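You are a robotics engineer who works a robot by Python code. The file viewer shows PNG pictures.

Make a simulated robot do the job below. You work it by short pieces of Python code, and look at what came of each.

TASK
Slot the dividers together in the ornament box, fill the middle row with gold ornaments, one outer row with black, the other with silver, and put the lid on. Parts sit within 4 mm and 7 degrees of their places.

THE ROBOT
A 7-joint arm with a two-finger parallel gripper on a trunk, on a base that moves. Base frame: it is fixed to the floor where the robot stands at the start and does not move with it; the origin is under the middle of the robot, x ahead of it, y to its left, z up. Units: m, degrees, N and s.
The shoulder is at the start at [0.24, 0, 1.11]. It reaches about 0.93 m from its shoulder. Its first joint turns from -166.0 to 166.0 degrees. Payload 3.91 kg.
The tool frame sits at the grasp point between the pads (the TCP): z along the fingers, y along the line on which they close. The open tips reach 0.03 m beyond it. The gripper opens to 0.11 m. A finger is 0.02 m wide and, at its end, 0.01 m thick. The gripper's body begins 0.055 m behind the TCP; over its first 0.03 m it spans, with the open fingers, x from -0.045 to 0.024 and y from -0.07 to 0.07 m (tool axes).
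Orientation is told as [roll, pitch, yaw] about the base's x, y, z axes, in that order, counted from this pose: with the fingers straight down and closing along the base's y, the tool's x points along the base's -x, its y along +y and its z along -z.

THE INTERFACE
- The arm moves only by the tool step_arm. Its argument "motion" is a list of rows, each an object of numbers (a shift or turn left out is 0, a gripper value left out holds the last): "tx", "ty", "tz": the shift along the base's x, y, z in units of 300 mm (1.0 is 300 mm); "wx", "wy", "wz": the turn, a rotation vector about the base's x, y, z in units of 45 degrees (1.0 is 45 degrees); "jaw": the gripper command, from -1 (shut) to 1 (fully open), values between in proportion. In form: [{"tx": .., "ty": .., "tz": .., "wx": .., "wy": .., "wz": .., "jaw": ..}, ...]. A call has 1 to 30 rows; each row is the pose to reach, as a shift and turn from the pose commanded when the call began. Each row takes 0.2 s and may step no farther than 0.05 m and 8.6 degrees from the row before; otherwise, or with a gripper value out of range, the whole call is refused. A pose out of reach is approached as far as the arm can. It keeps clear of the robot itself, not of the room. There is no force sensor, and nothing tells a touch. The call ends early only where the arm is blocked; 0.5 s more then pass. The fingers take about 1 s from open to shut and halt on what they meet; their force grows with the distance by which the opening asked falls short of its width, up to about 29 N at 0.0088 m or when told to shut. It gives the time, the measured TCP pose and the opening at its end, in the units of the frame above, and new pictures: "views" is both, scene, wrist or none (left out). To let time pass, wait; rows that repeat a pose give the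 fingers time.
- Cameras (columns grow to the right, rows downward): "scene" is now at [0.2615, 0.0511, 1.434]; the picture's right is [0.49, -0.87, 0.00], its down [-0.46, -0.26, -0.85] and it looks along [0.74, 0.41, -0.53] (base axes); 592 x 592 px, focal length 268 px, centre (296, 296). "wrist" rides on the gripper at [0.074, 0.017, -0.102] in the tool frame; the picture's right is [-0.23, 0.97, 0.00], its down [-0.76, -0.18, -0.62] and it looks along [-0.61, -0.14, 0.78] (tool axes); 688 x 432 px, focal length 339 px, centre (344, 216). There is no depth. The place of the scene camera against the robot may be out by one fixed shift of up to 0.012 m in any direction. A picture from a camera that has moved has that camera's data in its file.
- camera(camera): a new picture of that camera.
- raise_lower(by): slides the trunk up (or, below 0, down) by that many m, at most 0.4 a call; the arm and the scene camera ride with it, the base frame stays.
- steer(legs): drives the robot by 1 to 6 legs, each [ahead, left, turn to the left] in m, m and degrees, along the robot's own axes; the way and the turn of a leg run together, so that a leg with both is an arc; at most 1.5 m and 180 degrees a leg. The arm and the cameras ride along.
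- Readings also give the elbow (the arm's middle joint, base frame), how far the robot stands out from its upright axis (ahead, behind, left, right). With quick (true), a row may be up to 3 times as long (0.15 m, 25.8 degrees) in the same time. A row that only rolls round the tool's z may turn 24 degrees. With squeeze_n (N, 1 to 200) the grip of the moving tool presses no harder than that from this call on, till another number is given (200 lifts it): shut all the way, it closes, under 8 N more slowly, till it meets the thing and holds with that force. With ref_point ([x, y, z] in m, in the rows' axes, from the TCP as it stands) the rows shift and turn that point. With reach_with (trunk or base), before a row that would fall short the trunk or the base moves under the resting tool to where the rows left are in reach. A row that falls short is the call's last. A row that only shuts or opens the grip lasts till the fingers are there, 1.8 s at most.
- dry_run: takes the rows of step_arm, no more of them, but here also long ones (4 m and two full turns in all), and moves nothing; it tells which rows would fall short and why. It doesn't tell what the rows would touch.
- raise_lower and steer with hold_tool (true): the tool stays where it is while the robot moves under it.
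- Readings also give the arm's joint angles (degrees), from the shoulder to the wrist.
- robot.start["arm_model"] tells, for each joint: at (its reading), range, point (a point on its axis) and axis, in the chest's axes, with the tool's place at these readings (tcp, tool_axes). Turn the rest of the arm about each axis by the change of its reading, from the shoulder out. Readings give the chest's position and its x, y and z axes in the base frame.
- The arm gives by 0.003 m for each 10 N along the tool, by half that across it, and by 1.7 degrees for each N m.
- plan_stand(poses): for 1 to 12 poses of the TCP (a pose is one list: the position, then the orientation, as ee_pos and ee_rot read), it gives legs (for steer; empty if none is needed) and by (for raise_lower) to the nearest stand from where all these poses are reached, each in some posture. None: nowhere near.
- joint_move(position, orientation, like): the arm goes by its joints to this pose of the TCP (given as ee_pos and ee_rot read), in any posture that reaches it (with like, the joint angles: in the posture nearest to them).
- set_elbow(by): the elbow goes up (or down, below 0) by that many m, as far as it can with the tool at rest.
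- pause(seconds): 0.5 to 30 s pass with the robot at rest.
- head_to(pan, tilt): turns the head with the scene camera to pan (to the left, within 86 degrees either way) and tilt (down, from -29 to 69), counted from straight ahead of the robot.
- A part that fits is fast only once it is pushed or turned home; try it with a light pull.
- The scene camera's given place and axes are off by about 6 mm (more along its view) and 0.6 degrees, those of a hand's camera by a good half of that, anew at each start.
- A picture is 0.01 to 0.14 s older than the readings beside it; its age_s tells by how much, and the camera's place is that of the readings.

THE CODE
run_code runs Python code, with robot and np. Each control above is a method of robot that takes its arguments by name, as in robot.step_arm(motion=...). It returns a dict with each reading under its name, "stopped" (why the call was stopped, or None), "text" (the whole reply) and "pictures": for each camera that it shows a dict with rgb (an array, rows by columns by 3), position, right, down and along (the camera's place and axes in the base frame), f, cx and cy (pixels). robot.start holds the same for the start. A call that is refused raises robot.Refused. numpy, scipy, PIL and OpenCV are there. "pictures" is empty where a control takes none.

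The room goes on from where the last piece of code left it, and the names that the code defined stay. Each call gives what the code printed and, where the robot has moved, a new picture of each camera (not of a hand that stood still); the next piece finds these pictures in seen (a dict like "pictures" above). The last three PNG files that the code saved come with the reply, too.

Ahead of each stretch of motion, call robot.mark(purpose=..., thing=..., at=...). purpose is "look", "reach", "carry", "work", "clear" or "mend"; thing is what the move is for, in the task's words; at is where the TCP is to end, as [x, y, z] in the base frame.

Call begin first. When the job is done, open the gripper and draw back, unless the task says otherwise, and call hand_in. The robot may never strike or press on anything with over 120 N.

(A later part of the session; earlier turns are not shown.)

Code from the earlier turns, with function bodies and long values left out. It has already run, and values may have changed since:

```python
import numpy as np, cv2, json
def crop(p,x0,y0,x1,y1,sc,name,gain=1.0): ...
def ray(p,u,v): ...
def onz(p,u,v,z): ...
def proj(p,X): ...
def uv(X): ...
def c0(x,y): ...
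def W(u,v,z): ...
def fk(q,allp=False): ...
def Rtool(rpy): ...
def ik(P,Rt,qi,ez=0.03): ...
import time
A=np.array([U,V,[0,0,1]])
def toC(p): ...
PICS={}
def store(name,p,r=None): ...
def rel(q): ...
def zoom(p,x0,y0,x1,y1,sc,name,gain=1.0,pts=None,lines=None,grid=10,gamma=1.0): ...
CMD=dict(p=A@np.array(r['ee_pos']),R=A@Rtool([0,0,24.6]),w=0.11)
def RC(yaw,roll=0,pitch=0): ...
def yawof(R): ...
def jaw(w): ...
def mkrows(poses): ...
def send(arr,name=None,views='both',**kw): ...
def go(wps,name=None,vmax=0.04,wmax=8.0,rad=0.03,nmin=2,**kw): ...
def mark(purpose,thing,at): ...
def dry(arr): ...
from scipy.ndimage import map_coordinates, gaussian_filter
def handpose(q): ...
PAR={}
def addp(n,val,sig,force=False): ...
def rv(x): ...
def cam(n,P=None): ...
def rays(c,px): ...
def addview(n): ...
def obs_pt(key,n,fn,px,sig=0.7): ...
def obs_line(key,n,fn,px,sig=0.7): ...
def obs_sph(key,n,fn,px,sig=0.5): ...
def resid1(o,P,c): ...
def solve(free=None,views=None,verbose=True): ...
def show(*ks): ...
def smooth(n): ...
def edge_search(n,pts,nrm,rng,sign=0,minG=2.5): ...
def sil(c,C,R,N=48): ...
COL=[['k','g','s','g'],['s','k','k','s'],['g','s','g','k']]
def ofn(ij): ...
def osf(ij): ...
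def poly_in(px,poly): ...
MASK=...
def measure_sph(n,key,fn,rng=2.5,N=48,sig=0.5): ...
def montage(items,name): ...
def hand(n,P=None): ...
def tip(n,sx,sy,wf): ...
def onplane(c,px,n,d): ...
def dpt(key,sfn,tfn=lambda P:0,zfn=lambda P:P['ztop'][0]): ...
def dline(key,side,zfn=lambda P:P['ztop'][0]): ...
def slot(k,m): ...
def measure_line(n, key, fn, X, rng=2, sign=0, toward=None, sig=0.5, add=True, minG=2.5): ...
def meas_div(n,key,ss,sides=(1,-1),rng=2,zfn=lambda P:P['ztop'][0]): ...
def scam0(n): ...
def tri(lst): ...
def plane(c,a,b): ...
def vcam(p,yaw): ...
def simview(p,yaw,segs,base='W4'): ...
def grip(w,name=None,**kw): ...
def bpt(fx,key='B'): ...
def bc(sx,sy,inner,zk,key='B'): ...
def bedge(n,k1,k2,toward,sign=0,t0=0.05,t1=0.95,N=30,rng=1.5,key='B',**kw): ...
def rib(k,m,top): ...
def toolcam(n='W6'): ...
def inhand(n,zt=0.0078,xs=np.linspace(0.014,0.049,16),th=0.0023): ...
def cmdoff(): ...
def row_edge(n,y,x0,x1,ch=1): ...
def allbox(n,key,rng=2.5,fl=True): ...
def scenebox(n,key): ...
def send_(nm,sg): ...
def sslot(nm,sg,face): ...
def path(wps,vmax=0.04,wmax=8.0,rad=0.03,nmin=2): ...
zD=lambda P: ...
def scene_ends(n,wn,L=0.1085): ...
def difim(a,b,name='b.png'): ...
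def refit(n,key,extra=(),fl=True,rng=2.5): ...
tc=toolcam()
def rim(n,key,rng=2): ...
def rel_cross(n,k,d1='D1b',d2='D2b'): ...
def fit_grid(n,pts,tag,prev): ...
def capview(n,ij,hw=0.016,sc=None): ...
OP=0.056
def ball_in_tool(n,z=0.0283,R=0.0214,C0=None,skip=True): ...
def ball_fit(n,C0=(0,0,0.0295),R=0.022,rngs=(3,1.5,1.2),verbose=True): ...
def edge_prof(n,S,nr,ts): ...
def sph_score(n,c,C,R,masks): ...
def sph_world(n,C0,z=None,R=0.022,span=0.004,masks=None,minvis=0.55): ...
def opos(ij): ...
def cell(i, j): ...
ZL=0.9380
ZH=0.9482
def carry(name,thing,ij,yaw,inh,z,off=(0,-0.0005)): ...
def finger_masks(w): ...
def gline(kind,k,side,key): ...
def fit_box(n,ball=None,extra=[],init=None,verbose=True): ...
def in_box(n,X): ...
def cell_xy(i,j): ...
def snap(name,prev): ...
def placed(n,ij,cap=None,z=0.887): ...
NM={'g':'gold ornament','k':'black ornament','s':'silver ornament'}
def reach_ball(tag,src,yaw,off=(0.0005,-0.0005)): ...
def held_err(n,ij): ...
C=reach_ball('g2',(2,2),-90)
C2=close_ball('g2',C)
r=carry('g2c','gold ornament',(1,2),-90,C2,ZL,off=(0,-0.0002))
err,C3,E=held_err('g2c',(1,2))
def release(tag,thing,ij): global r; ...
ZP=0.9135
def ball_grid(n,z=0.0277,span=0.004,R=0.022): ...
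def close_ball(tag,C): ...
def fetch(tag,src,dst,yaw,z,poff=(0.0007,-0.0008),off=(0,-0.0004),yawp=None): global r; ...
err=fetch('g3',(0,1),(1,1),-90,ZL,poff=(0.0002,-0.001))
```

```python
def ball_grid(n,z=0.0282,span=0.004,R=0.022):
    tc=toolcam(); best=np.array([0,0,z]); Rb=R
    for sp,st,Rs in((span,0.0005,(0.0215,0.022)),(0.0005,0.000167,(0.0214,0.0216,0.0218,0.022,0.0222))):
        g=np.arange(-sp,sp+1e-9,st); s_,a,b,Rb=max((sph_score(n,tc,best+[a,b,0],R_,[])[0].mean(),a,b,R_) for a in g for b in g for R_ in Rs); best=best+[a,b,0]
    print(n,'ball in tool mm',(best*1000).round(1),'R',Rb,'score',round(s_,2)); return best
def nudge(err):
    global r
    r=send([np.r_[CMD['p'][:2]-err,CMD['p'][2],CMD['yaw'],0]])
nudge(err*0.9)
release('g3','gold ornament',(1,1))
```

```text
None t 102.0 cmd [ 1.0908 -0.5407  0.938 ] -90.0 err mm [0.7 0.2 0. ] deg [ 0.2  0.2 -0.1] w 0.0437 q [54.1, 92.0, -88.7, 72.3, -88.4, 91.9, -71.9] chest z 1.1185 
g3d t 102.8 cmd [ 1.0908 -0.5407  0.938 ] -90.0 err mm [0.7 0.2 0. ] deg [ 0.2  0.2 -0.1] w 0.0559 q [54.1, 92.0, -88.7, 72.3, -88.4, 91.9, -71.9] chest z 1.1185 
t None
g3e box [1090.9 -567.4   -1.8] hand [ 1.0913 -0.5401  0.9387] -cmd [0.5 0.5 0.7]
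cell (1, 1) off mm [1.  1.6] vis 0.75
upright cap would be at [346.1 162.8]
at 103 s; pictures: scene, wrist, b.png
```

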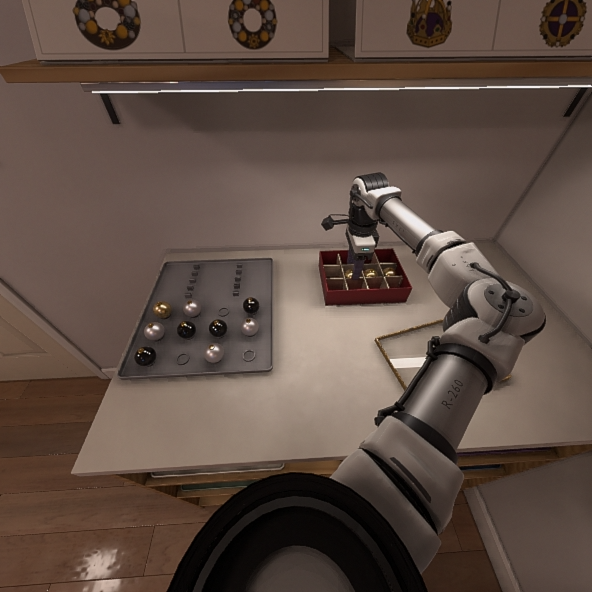

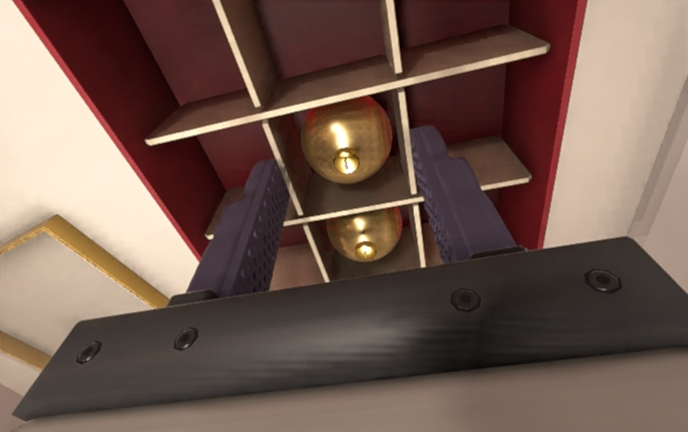

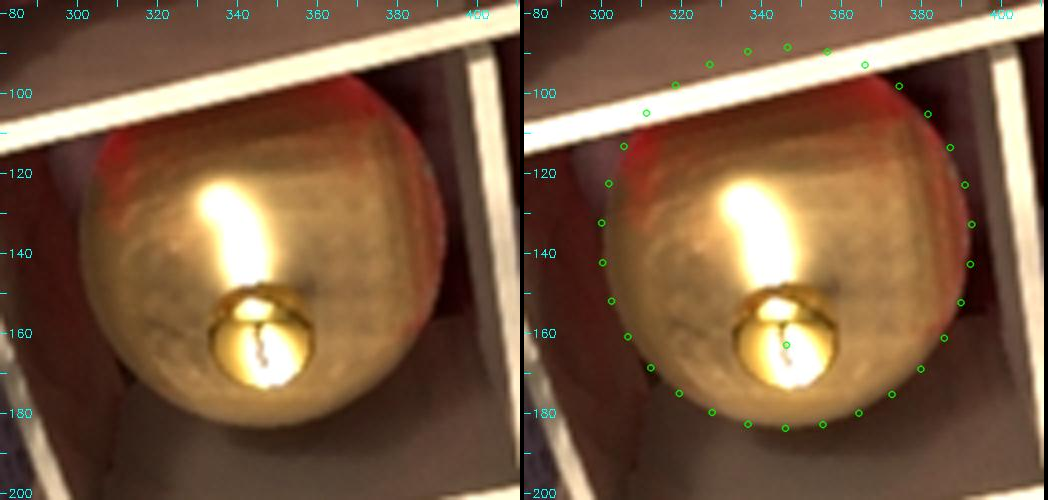

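```python
BOX=np.array([1.0912,-0.5670,-0.003])
def placed(n,ij,cap=None,z=0.8855,R=0.0217):
    u,v,a=PAR['B_'+n]; x,y=cell_xy(*ij); C0=np.array([u+np.cos(a)*x-np.sin(a)*y,v+np.sin(a)*x+np.cos(a)*y,z]); c=cam('W'+n)
    m=list(MASK['W'+n])
    hole=proj(c,np.array([[C0[0]+sx*0.0255,C0[1]+sy*0.0255,0.907] for sx,sy in((1,1),(1,-1),(-1,-1),(-1,1))]))
    S=sil(c,C0,R,60); ok=np.array([cv2.pointPolygonTest(hole.astype(np.float32),(float(p[0]),float(p[1])),True)>3 for p in S])&(S[:,1]>8)&(S[:,0]>8)&(S[:,0]<680)
    for mm in m[:3]: ok&=~poly_in(S,mm)
    best=C0.copy()
    for sp,st in((0.005,0.0005),(0.0005,0.000125)):
        g=np.arange(-sp,sp+1e-9,st); s_,a_,b_=max((sph_score('W'+n,c,best+[a_,b_,0],R,[])[0][ok].mean(),a_,b_) for a_ in g for b_ in g); best=best+[a_,b_,0]
    msg=f'cell {ij} off mm {((in_box(n,best)-cell_xy(*ij))*1000).round(1)} vis {ok.mean():.2f}'
    if cap is not None:
        d=rays(c,cap)[0]; oc=c['position']-best; b=d@oc; tt=-b-np.sqrt(b*b-oc@oc+0.0243**2); X=oc+d*tt
        msg+=f' tilt deg u,v {np.degrees(np.arcsin(X[:2]/0.0243)).round(1)} cap off mm {((in_box(n,best+X)-cell_xy(*ij))*1000).round(1)}'
    print(msg); return best,sil(c,best,R,30)
placed('31',(1,3),(350.7,167.3)); placed('g2e',(1,2),(339.5,166.5)); placed('g3e',(1,1),(346,162.7))
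err=fetch('g4',(2,0),(1,0),-90,ZL,poff=(0.0005,-0.0008),off=(-0.0002,-0.0004))
if np.linalg.norm(err)>0.0011: nudge(err*0.9)
if np.linalg.norm(err)<0.003: release('g4','gold ornament',(1,0))
```

```text
cell (1, 3) off mm [1.4 0.6] vis 0.75 tilt deg u,v [1.3 0.1] cap off mm [1.9 0.7]
cell (1, 2) off mm [-2.1  1.2] vis 0.75 tilt deg u,v [-1.   0.6] cap off mm [-2.6  1.5]
cell (1, 1) off mm [0.6 0.8] vis 0.75 tilt deg u,v [0.3 0.2] cap off mm [0.8 0.8]
g4a t 106.6 cmd [ 0.9972 -0.028   0.9135] -90.0 err mm [ 1.2 -0.3  0.9] deg [ 0.2  0.1 -0.1] w 0.0559 q [8.0, 92.0, -92.0, 81.9, -87.6, 88.2, -16.4] chest z 1.1155 
Wg4a ball in tool mm [ 0.2 -0.2 28.2] R 0.0216 score 4.89
g4b t 108.0 cmd [ 0.9972 -0.028   0.9135] -90.0 err mm [ 1.1 -0.2  0.8] deg [ 0.2  0.1 -0.1] w 0.0436 q [8.0, 92.0, -92.0, 81.9, -87.6, 88.2, -16.4] chest z 1.1155 
Wg4b ball in tool mm [-1.  -0.2 28.2] R 0.022 score 4.91
g4c t 112.0 cmd [ 1.0914 -0.4836  0.938 ] -90.0 err mm [ 0.8 -1.1  1. ] deg [ 0.2  0.2 -0.1] w 0.0436 q [51.4, 91.6, -88.2, 76.8, -88.7, 92.2, -64.7] chest z 1.1194 
Wg4c ball in tool mm [-1.   0.2 28.2] R 0.0222 score 5.73
g4c box [1091.5 -568.     3.8] hand [ 1.0918 -0.484   0.9395] -cmd [ 0.4 -0.4  1.5]
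ball off cell centre mm [0.8 0.2] tip z 0.9097
upright cap in hand at [346.7 201.3]
g4d t 112.8 cmd [ 1.0914 -0.4836  0.938 ] -90.0 err mm [ 0.7 -1.   1. ] deg [ 0.2  0.1 -0.1] w 0.0557 q [51.4, 91.6, -88.2, 76.8, -88.7, 92.2, -64.7] chest z 1.1194 
t None
g4e box [1091.2 -567.    -3.4] hand [ 1.0918 -0.4841  0.939 ] -cmd [ 0.4 -0.5  1. ]
cell (1, 0) off mm [ 1.9 -0.2] vis 0.75
upright cap would be at [349.4 164.9]
at 113 s; pictures: scene, wrist, a.png, b.png
```

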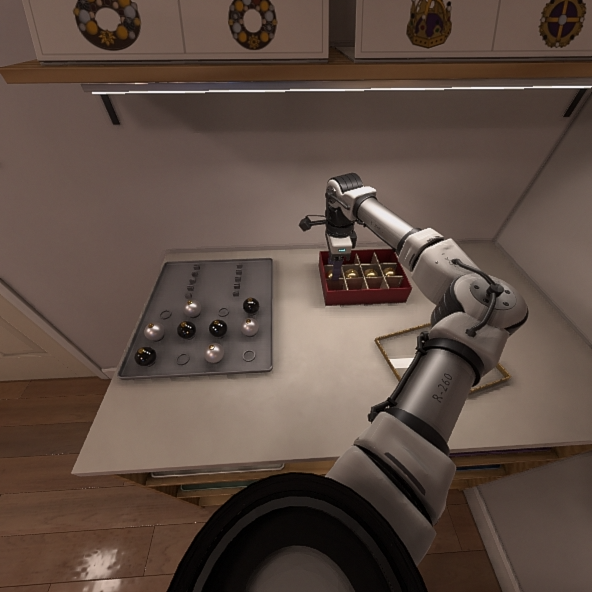

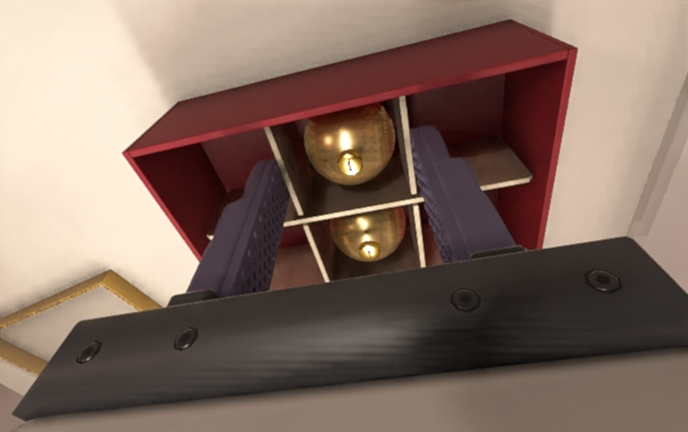

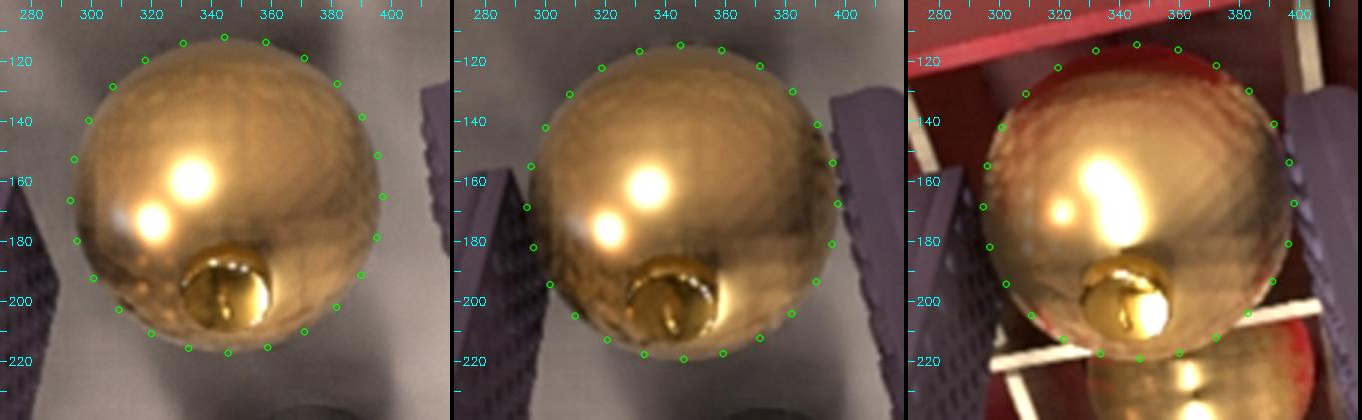

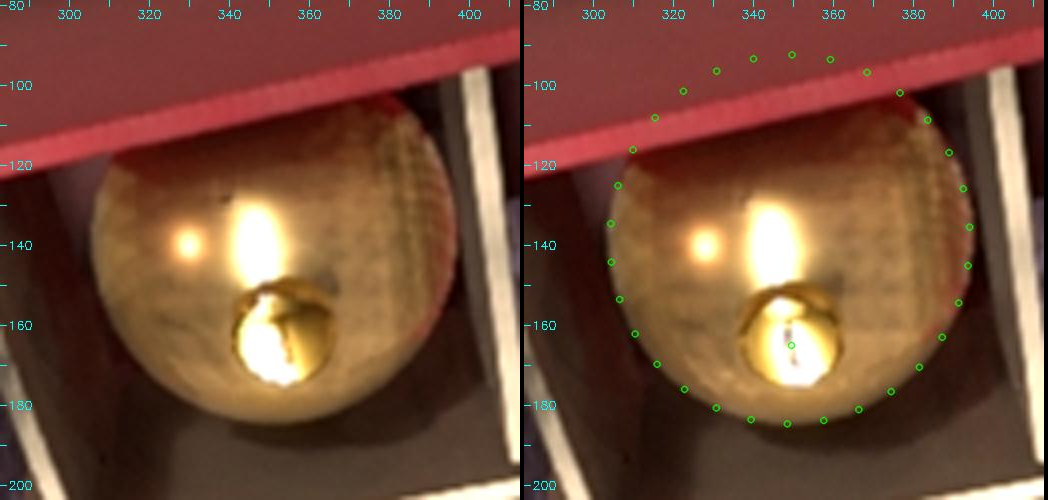

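```python
def cap_pts(c,C,ax,rc=0.0058,h0=0.0212,h1=0.0243,N=28):
    ax=ax/np.linalg.norm(ax); a=np.cross(ax,[0,1,0.1]); a/=np.linalg.norm(a); b=np.cross(ax,a); th=np.linspace(0,2*np.pi,N,endpoint=False)
    ring=np.cos(th)[:,None]*a+np.sin(th)[:,None]*b
    top=proj(c,C+ax*h1+ring*rc); bot=proj(c,C+ax*h0+ring*(rc+0.0003)); ct=top.mean(0); cb=bot.mean(0); d=(cb-ct)/np.linalg.norm(cb-ct)
    return np.where((((top-ct)@d)>0)[:,None],bot,top)
def cap_fit(n,c,C,up,span=0.2):
    def sc(t):
        S=cap_pts(c,C,np.array([t[0],t[1],up*np.sqrt(1-t@t)])); tt=np.roll(S,-1,0)-np.roll(S,1,0); nr=np.c_[tt[:,1],-tt[:,0]]; nr/=np.linalg.norm(nr,axis=1)[:,None]
        pr=edge_prof(n,S,nr,np.array([-1.,1.])); return np.sqrt(np.minimum(np.linalg.norm(pr[:,1]-pr[:,0],axis=1),60)).mean()
    best=np.zeros(2)
    for sp,st in((span,0.01),(0.01,0.0025)):
        g=np.arange(-sp,sp+1e-9,st); s_,a,b=max((sc(best+[a,b]),a,b) for a in g for b in g); best=best+[a,b]
    return best,cap_pts(c,C,np.array([best[0],best[1],up*np.sqrt(1-best@best)]))
ims=[]
for n in('W28','Wg2c','Wg3c','Wg4c'):
    C=ball_grid(n); t,S=cap_fit(n,tc,C,-1); print(n,'tilt deg',np.degrees(t).round(1),'roll mm',(-t*22).round(1)); ims.append((n,315,170,375,230,5,dict(pts=S)))
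montage(ims,'a.png')
def rim(n,key,rng=2):
    cp=cam(n)['position']; u,v,_=PAR[key]; out=[]
    for k1,k2,tw in[((-1,1,0,'bz'),(-1,-1,0,'bz'),(-1,0,0)),((-1,-1,0,'bz'),(1,-1,0,'bz'),(0,-1,0)),((-1,1,0,'bz'),(1,1,0,'bz'),(0,1,0)),((1,1,0,'bz'),(1,-1,0,'bz'),(1,0,0))]:
        o=(cp-bc(*k1,key=key)(PAR))@np.array(tw)
        if -0.002<o<0.02: continue
        out.append(bedge(n,k1,k2,tw,1 if o<0 else -1,rng=rng,key=key))
    return np.vstack(out)
for ij,yaw,z in[((2,3),-45,ZH),((2,2),-16,ZL),((2,1),-16,ZL),((2,0),-16,ZH),((0,3),-16,ZH),((0,2),-16,ZL)]:
    t=cell(*ij); dry([np.r_[0.93,-0.18,0.985,yaw,OP],np.r_[t,0.988,yaw,OP],np.r_[t,z,yaw,OP]])
    q,e,el=ik(np.r_[t,0.988]-A@np.array(r['chest position']),Rtool([0,0,yaw+0.4]),np.array([55,95,-89,60,-86,92,-140.])); print(ij,q.round(0),round(e,1))
```

```text
W28 ball in tool mm [-2.3 -0.2 28.2] R 0.022 score 6.1
W28 tilt deg [-11.2  -6.6] roll mm [4.3 2.5]
Wg2c ball in tool mm [-1.   0.  28.2] R 0.0218 score 5.76
Wg2c tilt deg [-11.    3.9] roll mm [ 4.2 -1.5]
Wg3c ball in tool mm [ 0.7  0.  28.2] R 0.022 score 5.91
Wg3c tilt deg [-11.5  -6.4] roll mm [4.4 2.5]
Wg4c ball in tool mm [-1.   0.2 28.2] R 0.0222 score 5.73
Wg4c tilt deg [-8.9 -8.5] roll mm [3.4 3.2]
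every row is in reach
(2, 3) [  39.   95.  -84.   27.  -93.   97. -147.] 0.0
every row is in reach
(2, 2) [  43.   94.  -85.   43.  -91.   97. -164.] 0.0
every row is in reach
(2, 1) [  43.   94.  -85.   52.  -90.   97. -155.] 0.0
every row is in reach
(2, 0) [  41.   94.  -85.   58.  -89.   97. -147.] 0.0
every row is in reach
(0, 3) [  67.   94.  -84.   73.  -87.   97. -157.] 0.0
every row is in reach
(0, 2) [  66.   94.  -84.   81.  -87.   97. -149.] 0.0
at 113 s; pictures: scene, wrist, a.png
```

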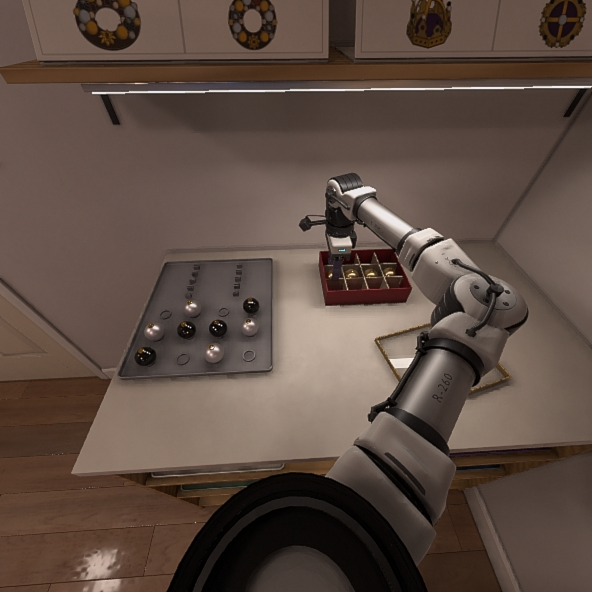

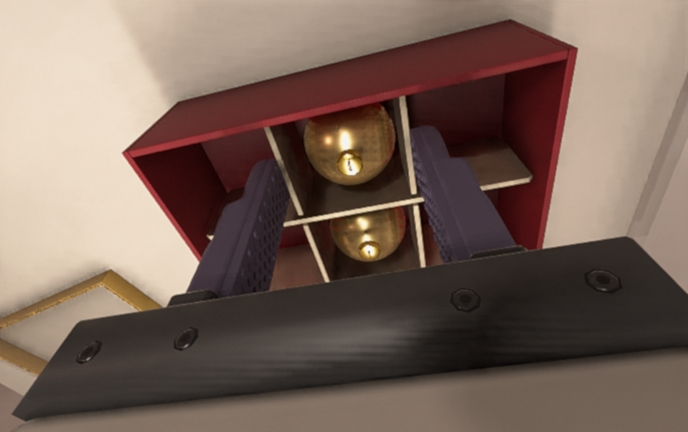

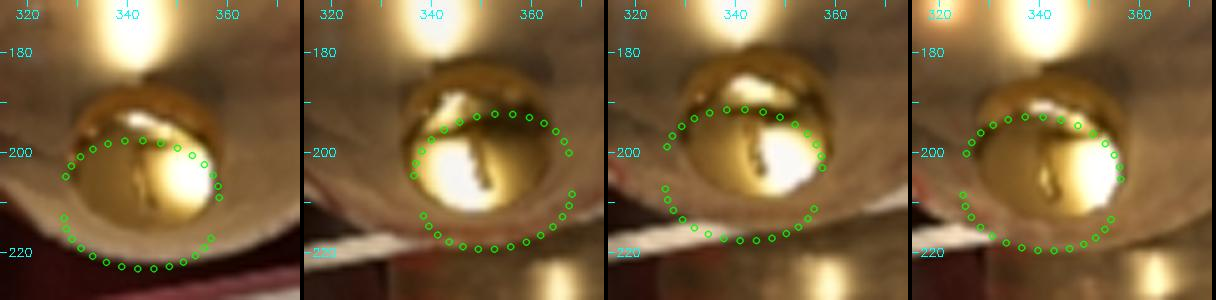

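```python
def goldness(n):
    q=PICS[n]
    if 'gd' not in q:
        im=q['rgb'].astype(float); q['gd']=gaussian_filter((im[...,0]*0.5+im[...,1]*0.5-im[...,2])/(im.mean(2)+40),0.6)
    return q['gd']
def cap_fit(n,c,C,up,span=0.16,rc=0.0052,h0=0.0210,h1=0.0243):
    G=goldness(n)
    def pts(t): return cap_pts(c,C,np.array([t[0],t[1],up*np.sqrt(1-t@t)]),rc,h0,h1,36)
    def sc(t):
        S=pts(t); nr=S-S.mean(0); nr/=np.linalg.norm(nr,axis=1)[:,None]
        a=S-1.2*nr; b=S+1.2*nr
        return np.clip(map_coordinates(G,[a[:,1],a[:,0]],order=1)-map_coordinates(G,[b[:,1],b[:,0]],order=1),-0.1,0.25).mean()
    best=np.zeros(2)
    for sp,st in((span,0.01),(0.01,0.0025)):
        g=np.arange(-sp,sp+1e-9,st); s_,a,b=max((sc(best+[a,b]),a,b) for a in g for b in g); best=best+[a,b]
    return best,pts(best),s_
ims=[]
for n,ij in[('W26',(1,3)),('W16',(2,1)),('W15',(1,2)),('W3',(0,2)),('W4',(1,2))]:
    c=cam(n); C=sph_world(n,np.r_[opos(ij),0.886],R=0.0218,minvis=0.4)[0]
    for rc in(0.005,0.0053,0.0056):
        t,S,s_=cap_fit(n,c,C,1,rc=rc); print(n,rc,np.degrees(t).round(1),round(s_,3))
    t,S,s_=cap_fit(n,c,C,1,rc=0.0053); m=S.mean(0).astype(int); ims.append((n,m[0]-26,m[1]-26,m[0]+26,m[1]+26,5,dict(pts=S)))
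montage(ims,'a.png')
```

```text
W26 0.005 [0. 0.] 0.223
W26 0.0053 [0. 0.] 0.232
W26 0.0056 [-0.1 -0.3] 0.204
W16 0.005 [0.1 0.3] 0.239
W16 0.0053 [0.4 0.1] 0.245
W16 0.0056 [-0.3  0.3] 0.207
W15 0.005 [ 0.3 -0.1] 0.186
W15 0.0053 [ 0.  -0.3] 0.202
W15 0.0056 [-0.3 -0.6] 0.208
W3 0.005 [-2.6  0.6] 0.137
W3 0.0053 [-1.3  0.4] 0.12
W3 0.0056 [ 0.6 -0.3] 0.115
W4 0.005 [-0.7  1. ] 0.196
W4 0.0053 [-0.4  0.9] 0.199
W4 0.0056 [0.  1.1] 0.172
at 113 s; pictures: a.png
```

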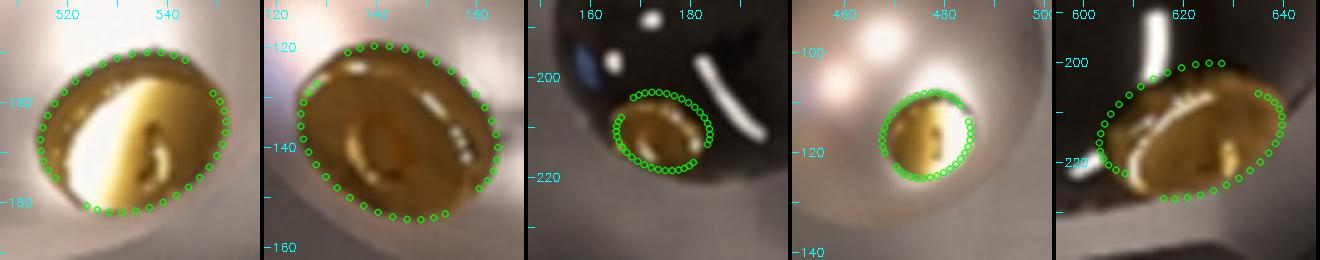

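```python
def eff(n):
    C=ball_grid(n); t,S,s_=cap_fit(n,tc,C,-1,rc=0.0053); E_=C.copy(); E_[:2]-=0.02*t
    print('  tilt deg',np.degrees(t).round(1),'score',round(s_,2),'-> rests at',(E_[:2]*1000).round(1)); return C,E_,np.vstack([sil(tc,C,0.022,24),S[::2]])
def fetch(tag,src,dst,yaw,z,poff=(0.0005,-0.0008),off=(-0.0002,-0.0003),yawp=None):
    global r
    C=reach_ball(tag,src,yaw if yawp is None else yawp,poff); close_ball(tag,C); C2,E2,P2=eff('W'+tag+'b')
    r=carry(tag+'c',NM[COL[src[0]][src[1]]],dst,yaw,E2,z,off=off); assert not r['stopped']
    C3,E3,P3=eff('W'+tag+'c'); E=fit_box(tag+'c',C3); p,R=hand('W'+tag+'c')
    err=in_box(tag+'c',p+R@E3)-cell_xy(*dst); print('will rest off centre mm',(err*1000).round(1),'now',((in_box(tag+'c',p+R@C3)-cell_xy(*dst))*1000).round(1),'tip z',round(p[2]-0.0298,4))
    montage([('W'+tag+k,270,100,420,240,3,dict(gain=1.4,pts=P)) for k,P in(('a',sil(tc,C,0.022,24)),('b',P2),('c',P3))],'a.png')
    zoom('W'+tag+'c',0,0,688,320,2,'c.png',1.2,pts=E)
    return err
ZL=0.9375; ZH=0.9480
err=fetch('k1',(2,3),(2,3),-45,ZH)
```

```text
k1a t 116.0 cmd [ 0.9972 -0.2559  0.9135] -45.0 err mm [ 1.3 -0.2  1.7] deg [ 0.1 -0.2 -0.1] w 0.0557 q [40.8, 89.7, -89.8, 102.8, -90.4, 90.2, -73.1] chest z 1.1202 
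Wk1a ball in tool mm [ 0.8 -0.3 28.2] R 0.0214 score 5.54
k1b t 117.7 cmd [ 0.9972 -0.2559  0.9135] -45.0 err mm [ 1.5 -0.7  1.9] deg [-0.1 -0.1  0.1] w 0.0419 q [40.8, 89.7, -89.8, 102.8, -90.4, 90.2, -73.4] chest z 1.1202 
Traceback (most recent call last):
  File "code75", line 15, in <module>
    err=fetch('k1',(2,3),(2,3),-45,ZH)
  File "code75", line 7, in fetch
    C=reach_ball(tag,src,yaw if yawp is None else yawp,poff); close_ball(tag,C); C2,E2,P2=eff('W'+tag+'b')
                                                              ~~~~~~~~~~^^^^^^^
  File "code70", line 15, in close_ball
    assert 0.042<r['gripper_width']<0.0455
           ^^^^^^^^^^^^^^^^^^^^^^^^^^^^^^^
AssertionError
at 118 s; pictures: scene, wrist
```

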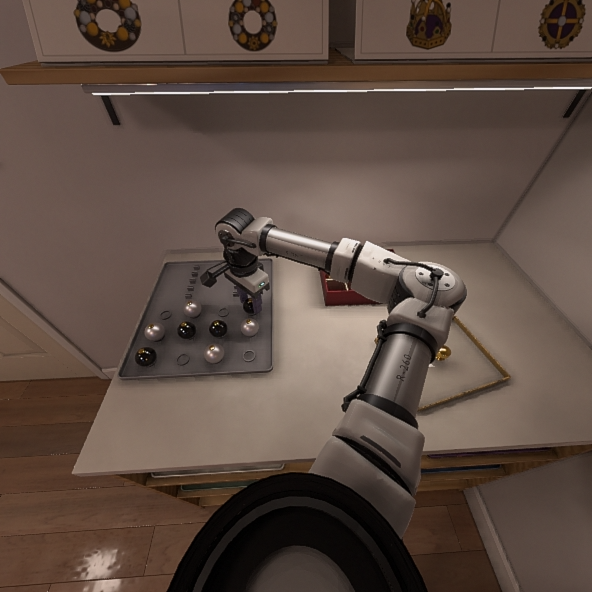

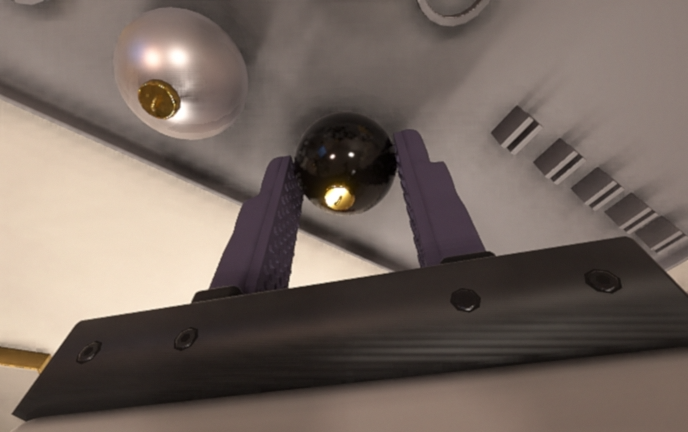

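```python
Ca,Ea,Pa=eff('Wk1a'); Cb,Eb,Pb=eff('Wk1b'); snap('k1b2','k1b'); Cc,Ec,Pc=eff('Wk1b2')
montage([('Wk1a',275,100,415,230,5,dict(gain=1.5,gamma=0.8,pts=Pa)),('Wk1b2',275,100,415,230,5,dict(gain=1.5,gamma=0.8,pts=Pc))],'a.png')
for n in('Wk1a','Wk1b2'): ball_fit(n,Ca,0.0218)
```

```text
Wk1a ball in tool mm [ 0.8 -0.3 28.2] R 0.0214 score 5.54
  tilt deg [ 1.1 -1.6] score 0.14 -> rests at [0.4 0.2]
Wk1b ball in tool mm [ 0.7  0.3 28.2] R 0.0214 score 5.6
  tilt deg [-0.6 -9.7] score 0.1 -> rests at [0.9 3.7]
t None
Wk1b2 ball in tool mm [ 0.7  0.3 28.2] R 0.0214 score 5.61
  tilt deg [-0.1 -9.7] score 0.1 -> rests at [0.7 3.7]
Wk1a ball in tool mm [-1.3 -0.9 32.6] n 72 med 0.17
Wk1b2 ball in tool mm [-1.3 -0.4 31.9] n 72 med 0.21
at 118 s; pictures: a.png
```

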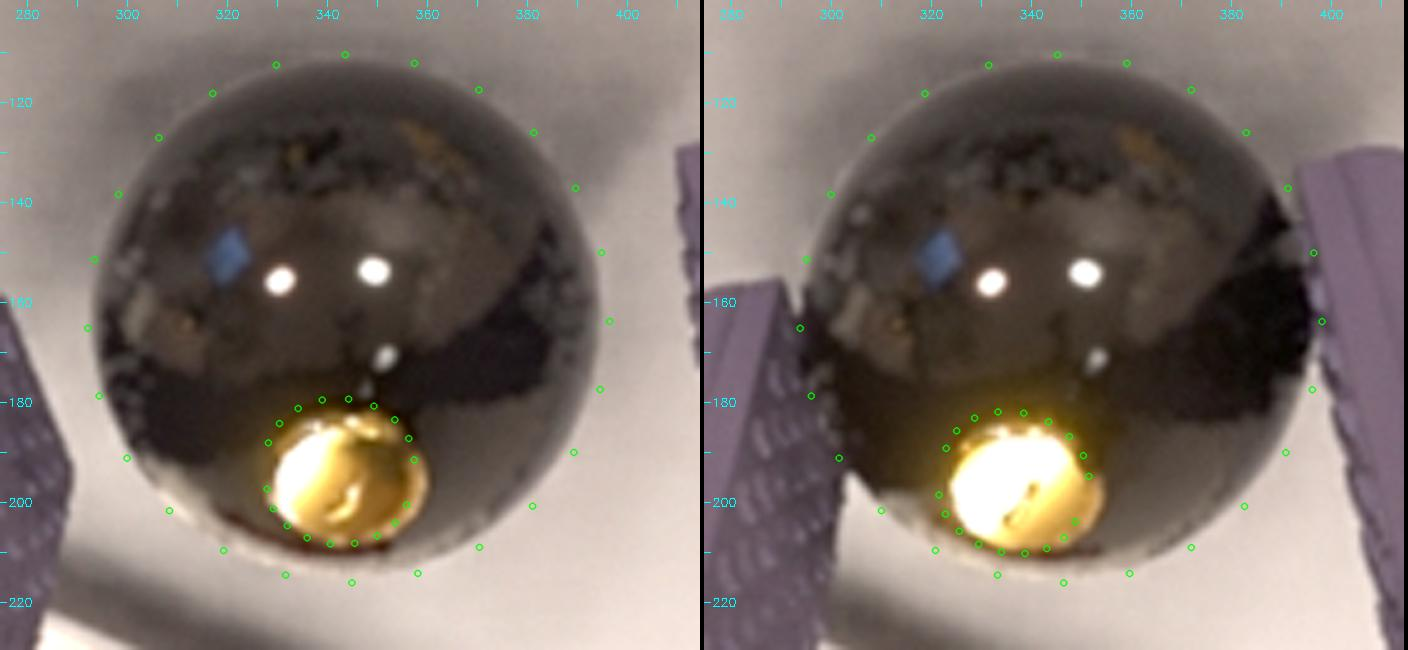

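```python
CMD['rp']=np.zeros(2); _send=send
def send(arr,name=None,views='both',**kw):
    arr=np.array(arr,float)
    if arr.shape[1]==5: arr=np.c_[arr,np.tile(CMD['rp'],(len(arr),1))]
    r=_send(arr,name,views,**kw); CMD['rp']=arr[-1,5:7].copy(); return r
def go(wps,name=None,vmax=0.04,wmax=8.0,rad=0.03,nmin=2,rp=None,ramp=(0.3,0.75),**kw):
    arr=path(wps,vmax,wmax,rad,nmin)
    if rp is not None:
        f=np.clip((np.arange(1,len(arr)+1)/len(arr)-ramp[0])/(ramp[1]-ramp[0]),0,1)
        arr=np.c_[arr,CMD['rp']+f[:,None]*(np.array(rp)-CMD['rp'])]
    return send(arr,name,**kw)
OPR=0.050
def release_pose(ij,yaw,C,rp,clear=0.0013):
    R=RC(yaw,*rp); xs=np.linspace(-0.01,0.01,9); ys=np.linspace(0.021,OPR/2+0.0115,32)
    F=np.array([(x,s_*y,0.030) for x in xs for y in ys for s_ in(1,-1)]); Wp=(F-C)@R.T
    P=Wp[:,:2]+cell_xy(*ij); m=0.0018
    h=np.full(len(P),0.88)
    h[(np.abs(np.abs(P[:,0])-0.0276)<0.0012+m)|(np.abs(P[:,1])<0.0012+m)|(np.abs(np.abs(P[:,1])-0.0552)<0.0012+m)]=0.907
    h[(np.abs(P[:,0])>0.0816-m)|(np.abs(P[:,1])>0.1093-m)]=0.9176
    zc=np.max(h+clear-Wp[:,2]); return np.r_[cell(*ij),zc]-R@C,zc
def carry2(name,thing,ij,yaw,C,t,off=(-0.0002,-0.0002,-0.0008)):
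    rp=np.degrees([t[1],t[0]]); T,zc=release_pose(ij,yaw,C,rp); T=T+off; print('lean',rp.round(1),'ball centre z',round(zc,4))
    p0=CMD['p']; y0=CMD['yaw']; mark('carry',thing,T)
    return go([(p0[0],p0[1],0.93,y0,0,0.45),(p0[0],p0[1],0.988,y0,0,0.8),(T[0],T[1],0.99,yaw,0),(T[0],T[1],T[2]+0.02,yaw,0,0.4),(*T,yaw,0,0.25)],name,vmax=0.042,rad=0.025,rp=rp)
def check_held(tag,dst):
    n='W'+tag; C=ball_grid(n); t,S,s_=cap_fit(n,tc,C,-1,rc=0.0053); E=fit_box(tag,C); p,R=hand(n)
    ax=R@np.array([t[0],t[1],-np.sqrt(1-t@t)]); err=in_box(tag,p+R@C)-cell_xy(*dst)
    print('tilt in hand',np.degrees(t).round(1),'in world',np.degrees(ax[:2]).round(1),'off centre mm',(err*1000).round(1),'ball z',round((p+R@C)[2],4))
    up=cap_pts(tc,C,R.T@np.array([0,0,1.]),0.0053,0.021,0.0243,36)
    montage([(n,285,100,405,230,5,dict(gain=1.4,gamma=0.8,pts=np.vstack([sil(tc,C,0.022,24),up[::2]]))),(n,315,165,375,230,10,dict(gain=1.0,gamma=0.8,pts=up[::2]))],'a.png')
    zoom(n,0,0,688,320,2,'c.png',1.2,pts=E); return err
Ck=np.array([0.0005,0.0,0.0285])
r=carry2('k1c','black ornament',(0,3),-45,Ck,np.radians([0,-6.3]))
err=check_held('k1c',(0,3))
```

```text
lean [-6.3  0. ] ball centre z 0.9177
k1c t 121.3 cmd [ 1.0381 -0.648   0.9452] -45.0 err mm [-0.9  0.4 -0.3] deg [0.1 0.1 0.2] w 0.0421 q [63.2, 93.1, -88.9, 72.0, -91.0, 97.0, -126.9] chest z 1.1165 
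Wk1c ball in tool mm [-1.7 -0.3 28.2] R 0.0216 score 5.34
k1c box [1090.9 -567.7   -6.3] hand [ 1.0379 -0.648   0.9458] -cmd [-0.2 -0.   0.6]
tilt in hand [ 6.2 -6.7] in world [-4.7  3.9] off centre mm [ 1.5 -1.5] ball z 0.9178
at 121 s; pictures: scene, wrist, a.png, c.png
```

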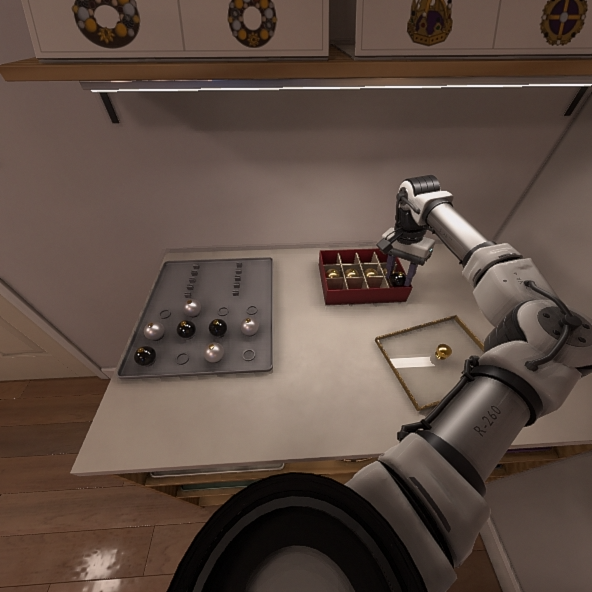

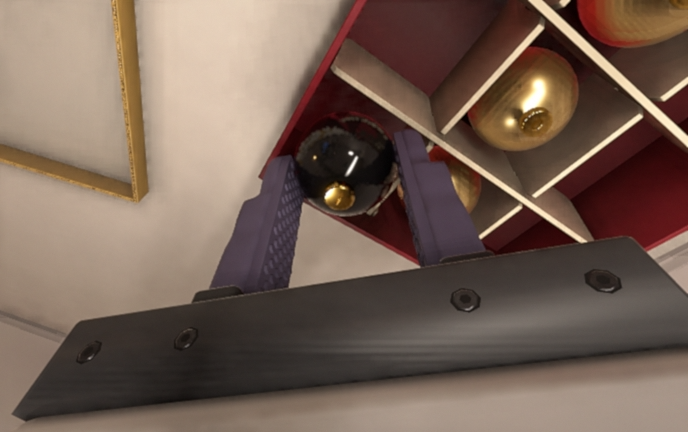

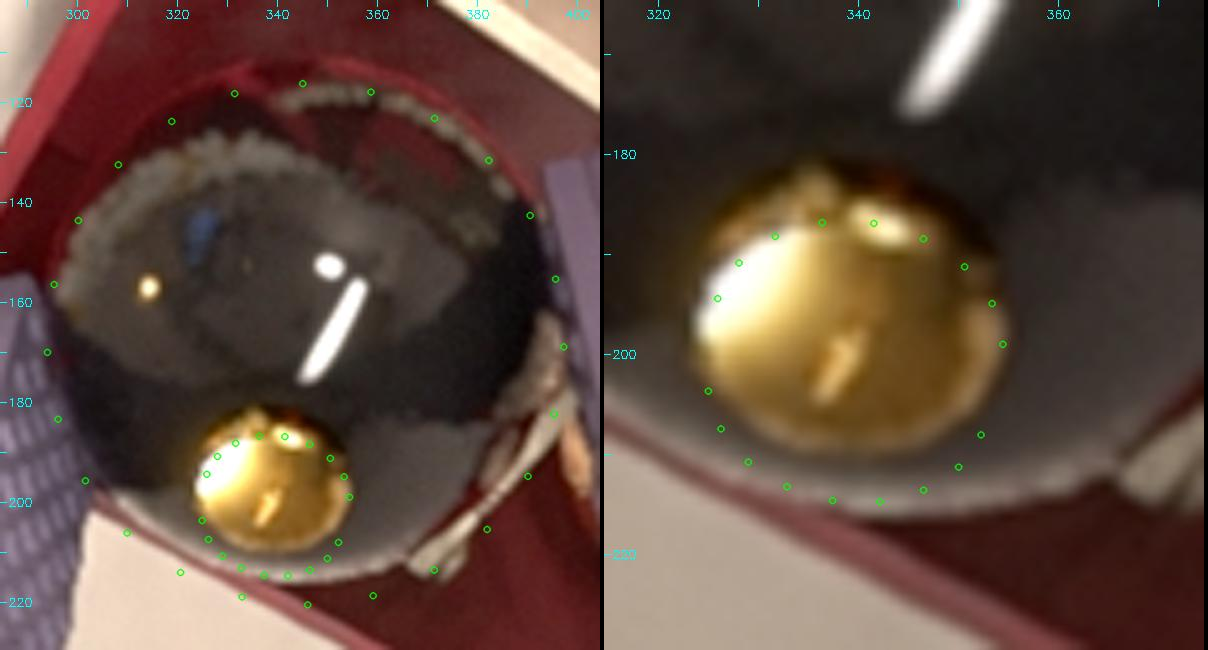

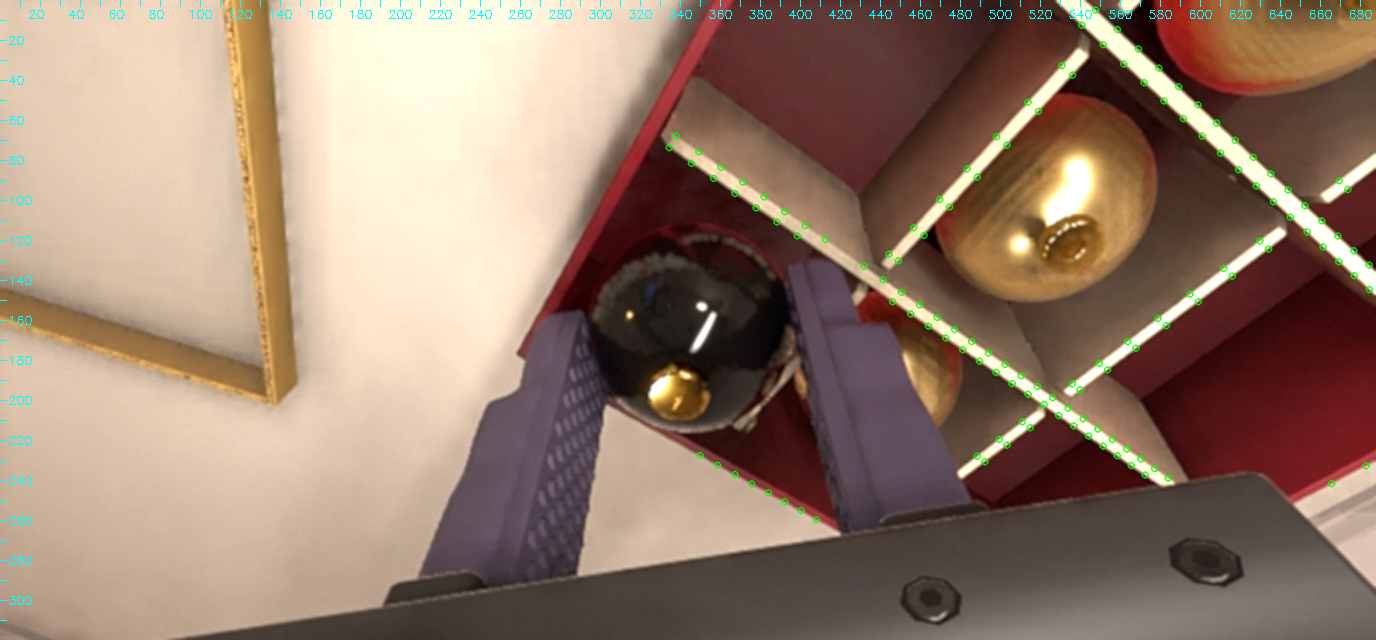

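```python
def check_held(tag,dst,C,refit=True):
    n='W'+tag; t,S,s_=cap_fit(n,tc,C,-1,rc=0.0053); E=fit_box(tag,C); p,R=hand(n)
    ax=R@np.array([t[0],t[1],-np.sqrt(1-t@t)]); err=in_box(tag,p+R@C)-cell_xy(*dst)
    print('tilt in hand',np.degrees(t).round(1),'in world',np.degrees(ax[:2]).round(1),'off centre mm',(err*1000).round(1),'ball z',round((p+R@C)[2],4))
    up=cap_pts(tc,C,R.T@np.array([0,0,1.]),0.0055,0.021,0.0243,36)
    montage([(n,285,100,405,230,5,dict(gain=1.4,gamma=0.8,pts=np.vstack([sil(tc,C,0.022,24),up[::2]]))),(n,315,165,375,230,10,dict(gain=1.0,gamma=0.8,pts=up[::2]))],'a.png')
    return err,t
err,t=check_held('k1c',(0,3),np.array([0.0006,0.0001,0.0282]))
```

```text
k1c box [1090.9 -567.7   -6.4] hand [ 1.0379 -0.648   0.9458] -cmd [-0.2 -0.   0.6]
tilt in hand [ 0.9 -7.7] in world [-1.6 -0.5] off centre mm [0.1 0.4] ball z 0.9178
at 121 s; pictures: a.png
```

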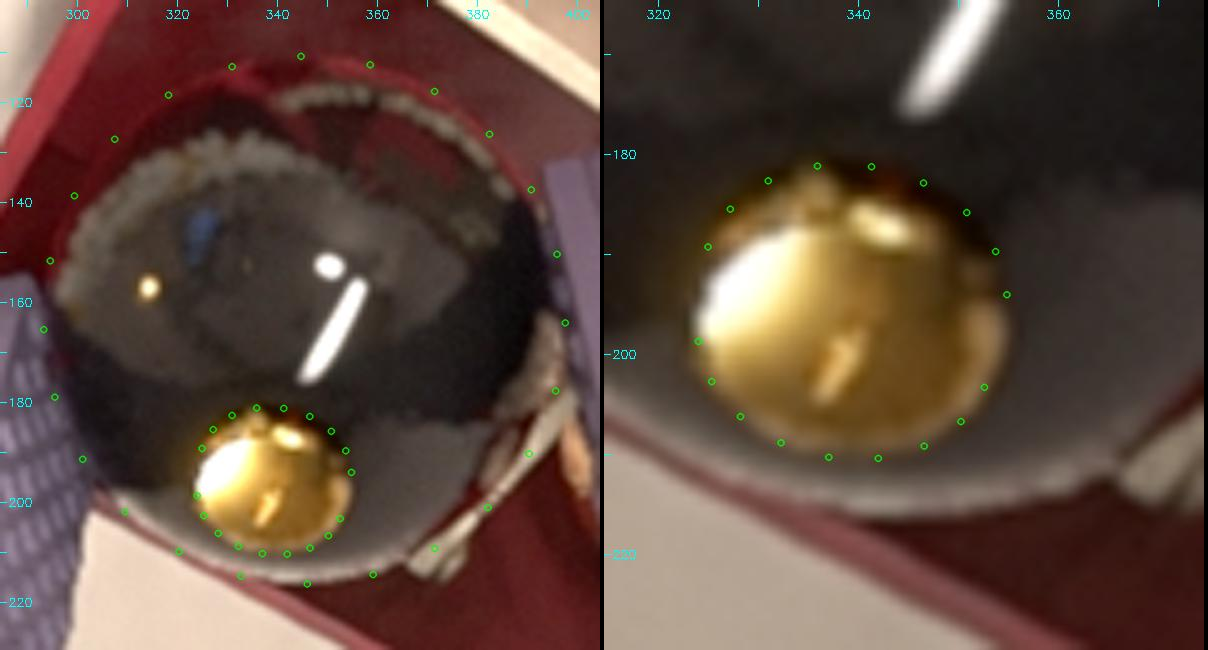

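```python
def release(tag,thing,ij,k='k'):
    global r
    mark('clear',thing,(CMD['p'][0],CMD['p'][1],0.98))
    r=grip(OPR,tag+'d'); time.sleep(2.5); snap(tag+'e',tag+'d'); fit_box(tag+'e'); b,S=placed(tag+'e',ij)
    c=cam('W'+tag+'e'); t,Sc,s_=cap_fit('W'+tag+'e',c,b,1,rc=0.0053,span=0.25); print('tilt',np.degrees(t).round(1),'score',round(s_,2))
    cp=cap_pts(c,b,np.array([0,0,1.]),0.0055,0.021,0.0243,16); ctr=proj(c,b); x0,y0=int(ctr[0])-65,int(ctr[1])-60
    montage([('W'+tag+'d',x0,y0,x0+130,y0+125,5,dict(gain=1.5,gamma=0.8)),('W'+tag+'e',x0,y0,x0+130,y0+125,5,dict(gain=1.5,gamma=0.8,pts=np.vstack([S,cp])))],'b.png')
release('k1','black ornament',(0,3))
```

```text
k1d t 122.0 cmd [ 1.0381 -0.648   0.9452] -45.0 err mm [-0.9  0.4 -0.3] deg [0.2 0.1 0.2] w 0.0503 q [63.2, 93.1, -88.9, 72.0, -91.0, 97.0, -126.9] chest z 1.1165 
t None
k1e box [1091.3 -567.6   -5.8] hand [ 1.0379 -0.648   0.9459] -cmd [-0.2  0.   0.7]
cell (0, 3) off mm [3.6 4.4] vis 0.75
tilt [11.2 11.5] score 0.2
at 122 s; pictures: scene, wrist, b.png
```

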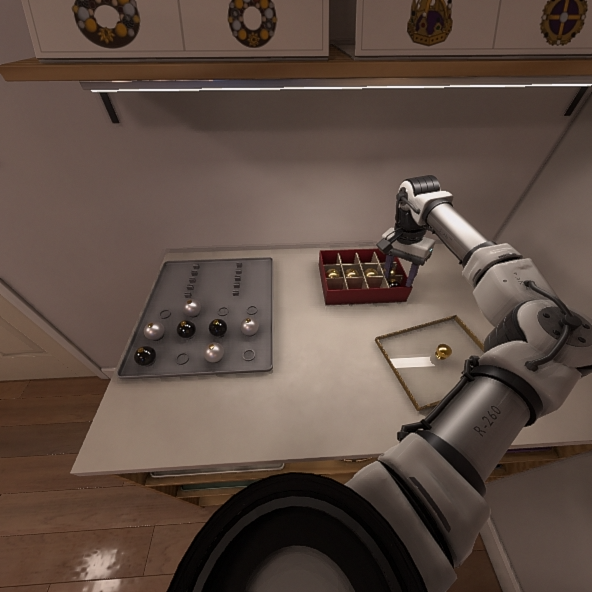

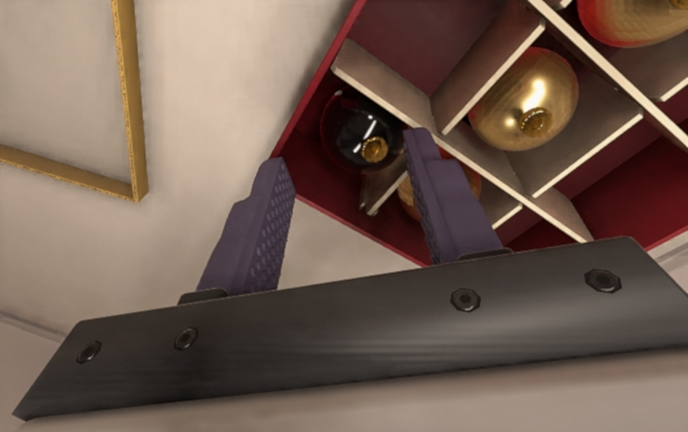

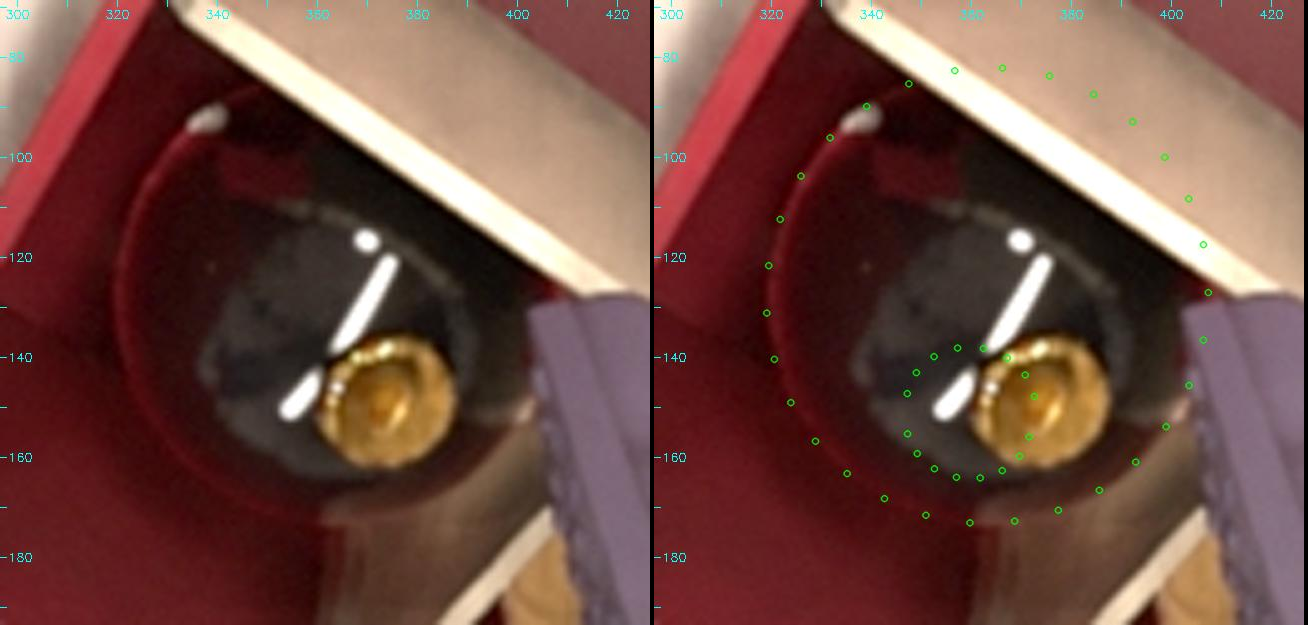

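```python
ctr=cell(0,3)+np.array([0.0003,-0.0002]); dg=np.array([0.7071,0.7071]); ZN=0.9374
mark('mend','black ornament',(*ctr,ZN))
p=CMD['p'].copy(); st=ctr+0.004*dg
rows=[np.r_[p,-45,0.034,*CMD['rp']],np.r_[p+[0.0005,0.0005,0.001],-45,0.034,-5,0],np.r_[st,0.947,-45,0.034,-2.5,0],np.r_[st,0.945,-45,0.034,0,0],np.r_[st,0.941,-45,0.034,0,0],np.r_[st,ZN,-45,0.034,0,0]]
r=send(rows,'m1')
E=fit_box('m1'); b,S=placed('m1',(0,3)); p,R=hand('Wm1'); print('tip z',p[2]-0.0298,'hand off centre',(in_box('m1',p)-cell_xy(0,3))*1000)
zoom('Wm1',250,70,450,250,5,'a.png',1.5,gamma=0.8)
```

```text
m1 t 125.4 cmd [ 1.0389 -0.647   0.9374] -45.0 err mm [-0.7 -0.4  1.9] deg [0.  0.  0.3] w 0.0379 q [66.0, 90.8, -86.9, 74.1, -89.9, 93.3, -127.4] chest z 1.1165 
m1 box [1091.6 -567.3   -4.8] hand [ 1.0388 -0.6467  0.9387] -cmd [-0.   0.3  1.3]
cell (0, 3) off mm [3.7 4.9] vis 0.65
tip z 0.9089111058066464 hand off centre [2.8365 3.1078]
at 125 s; pictures: scene, wrist, a.png
```

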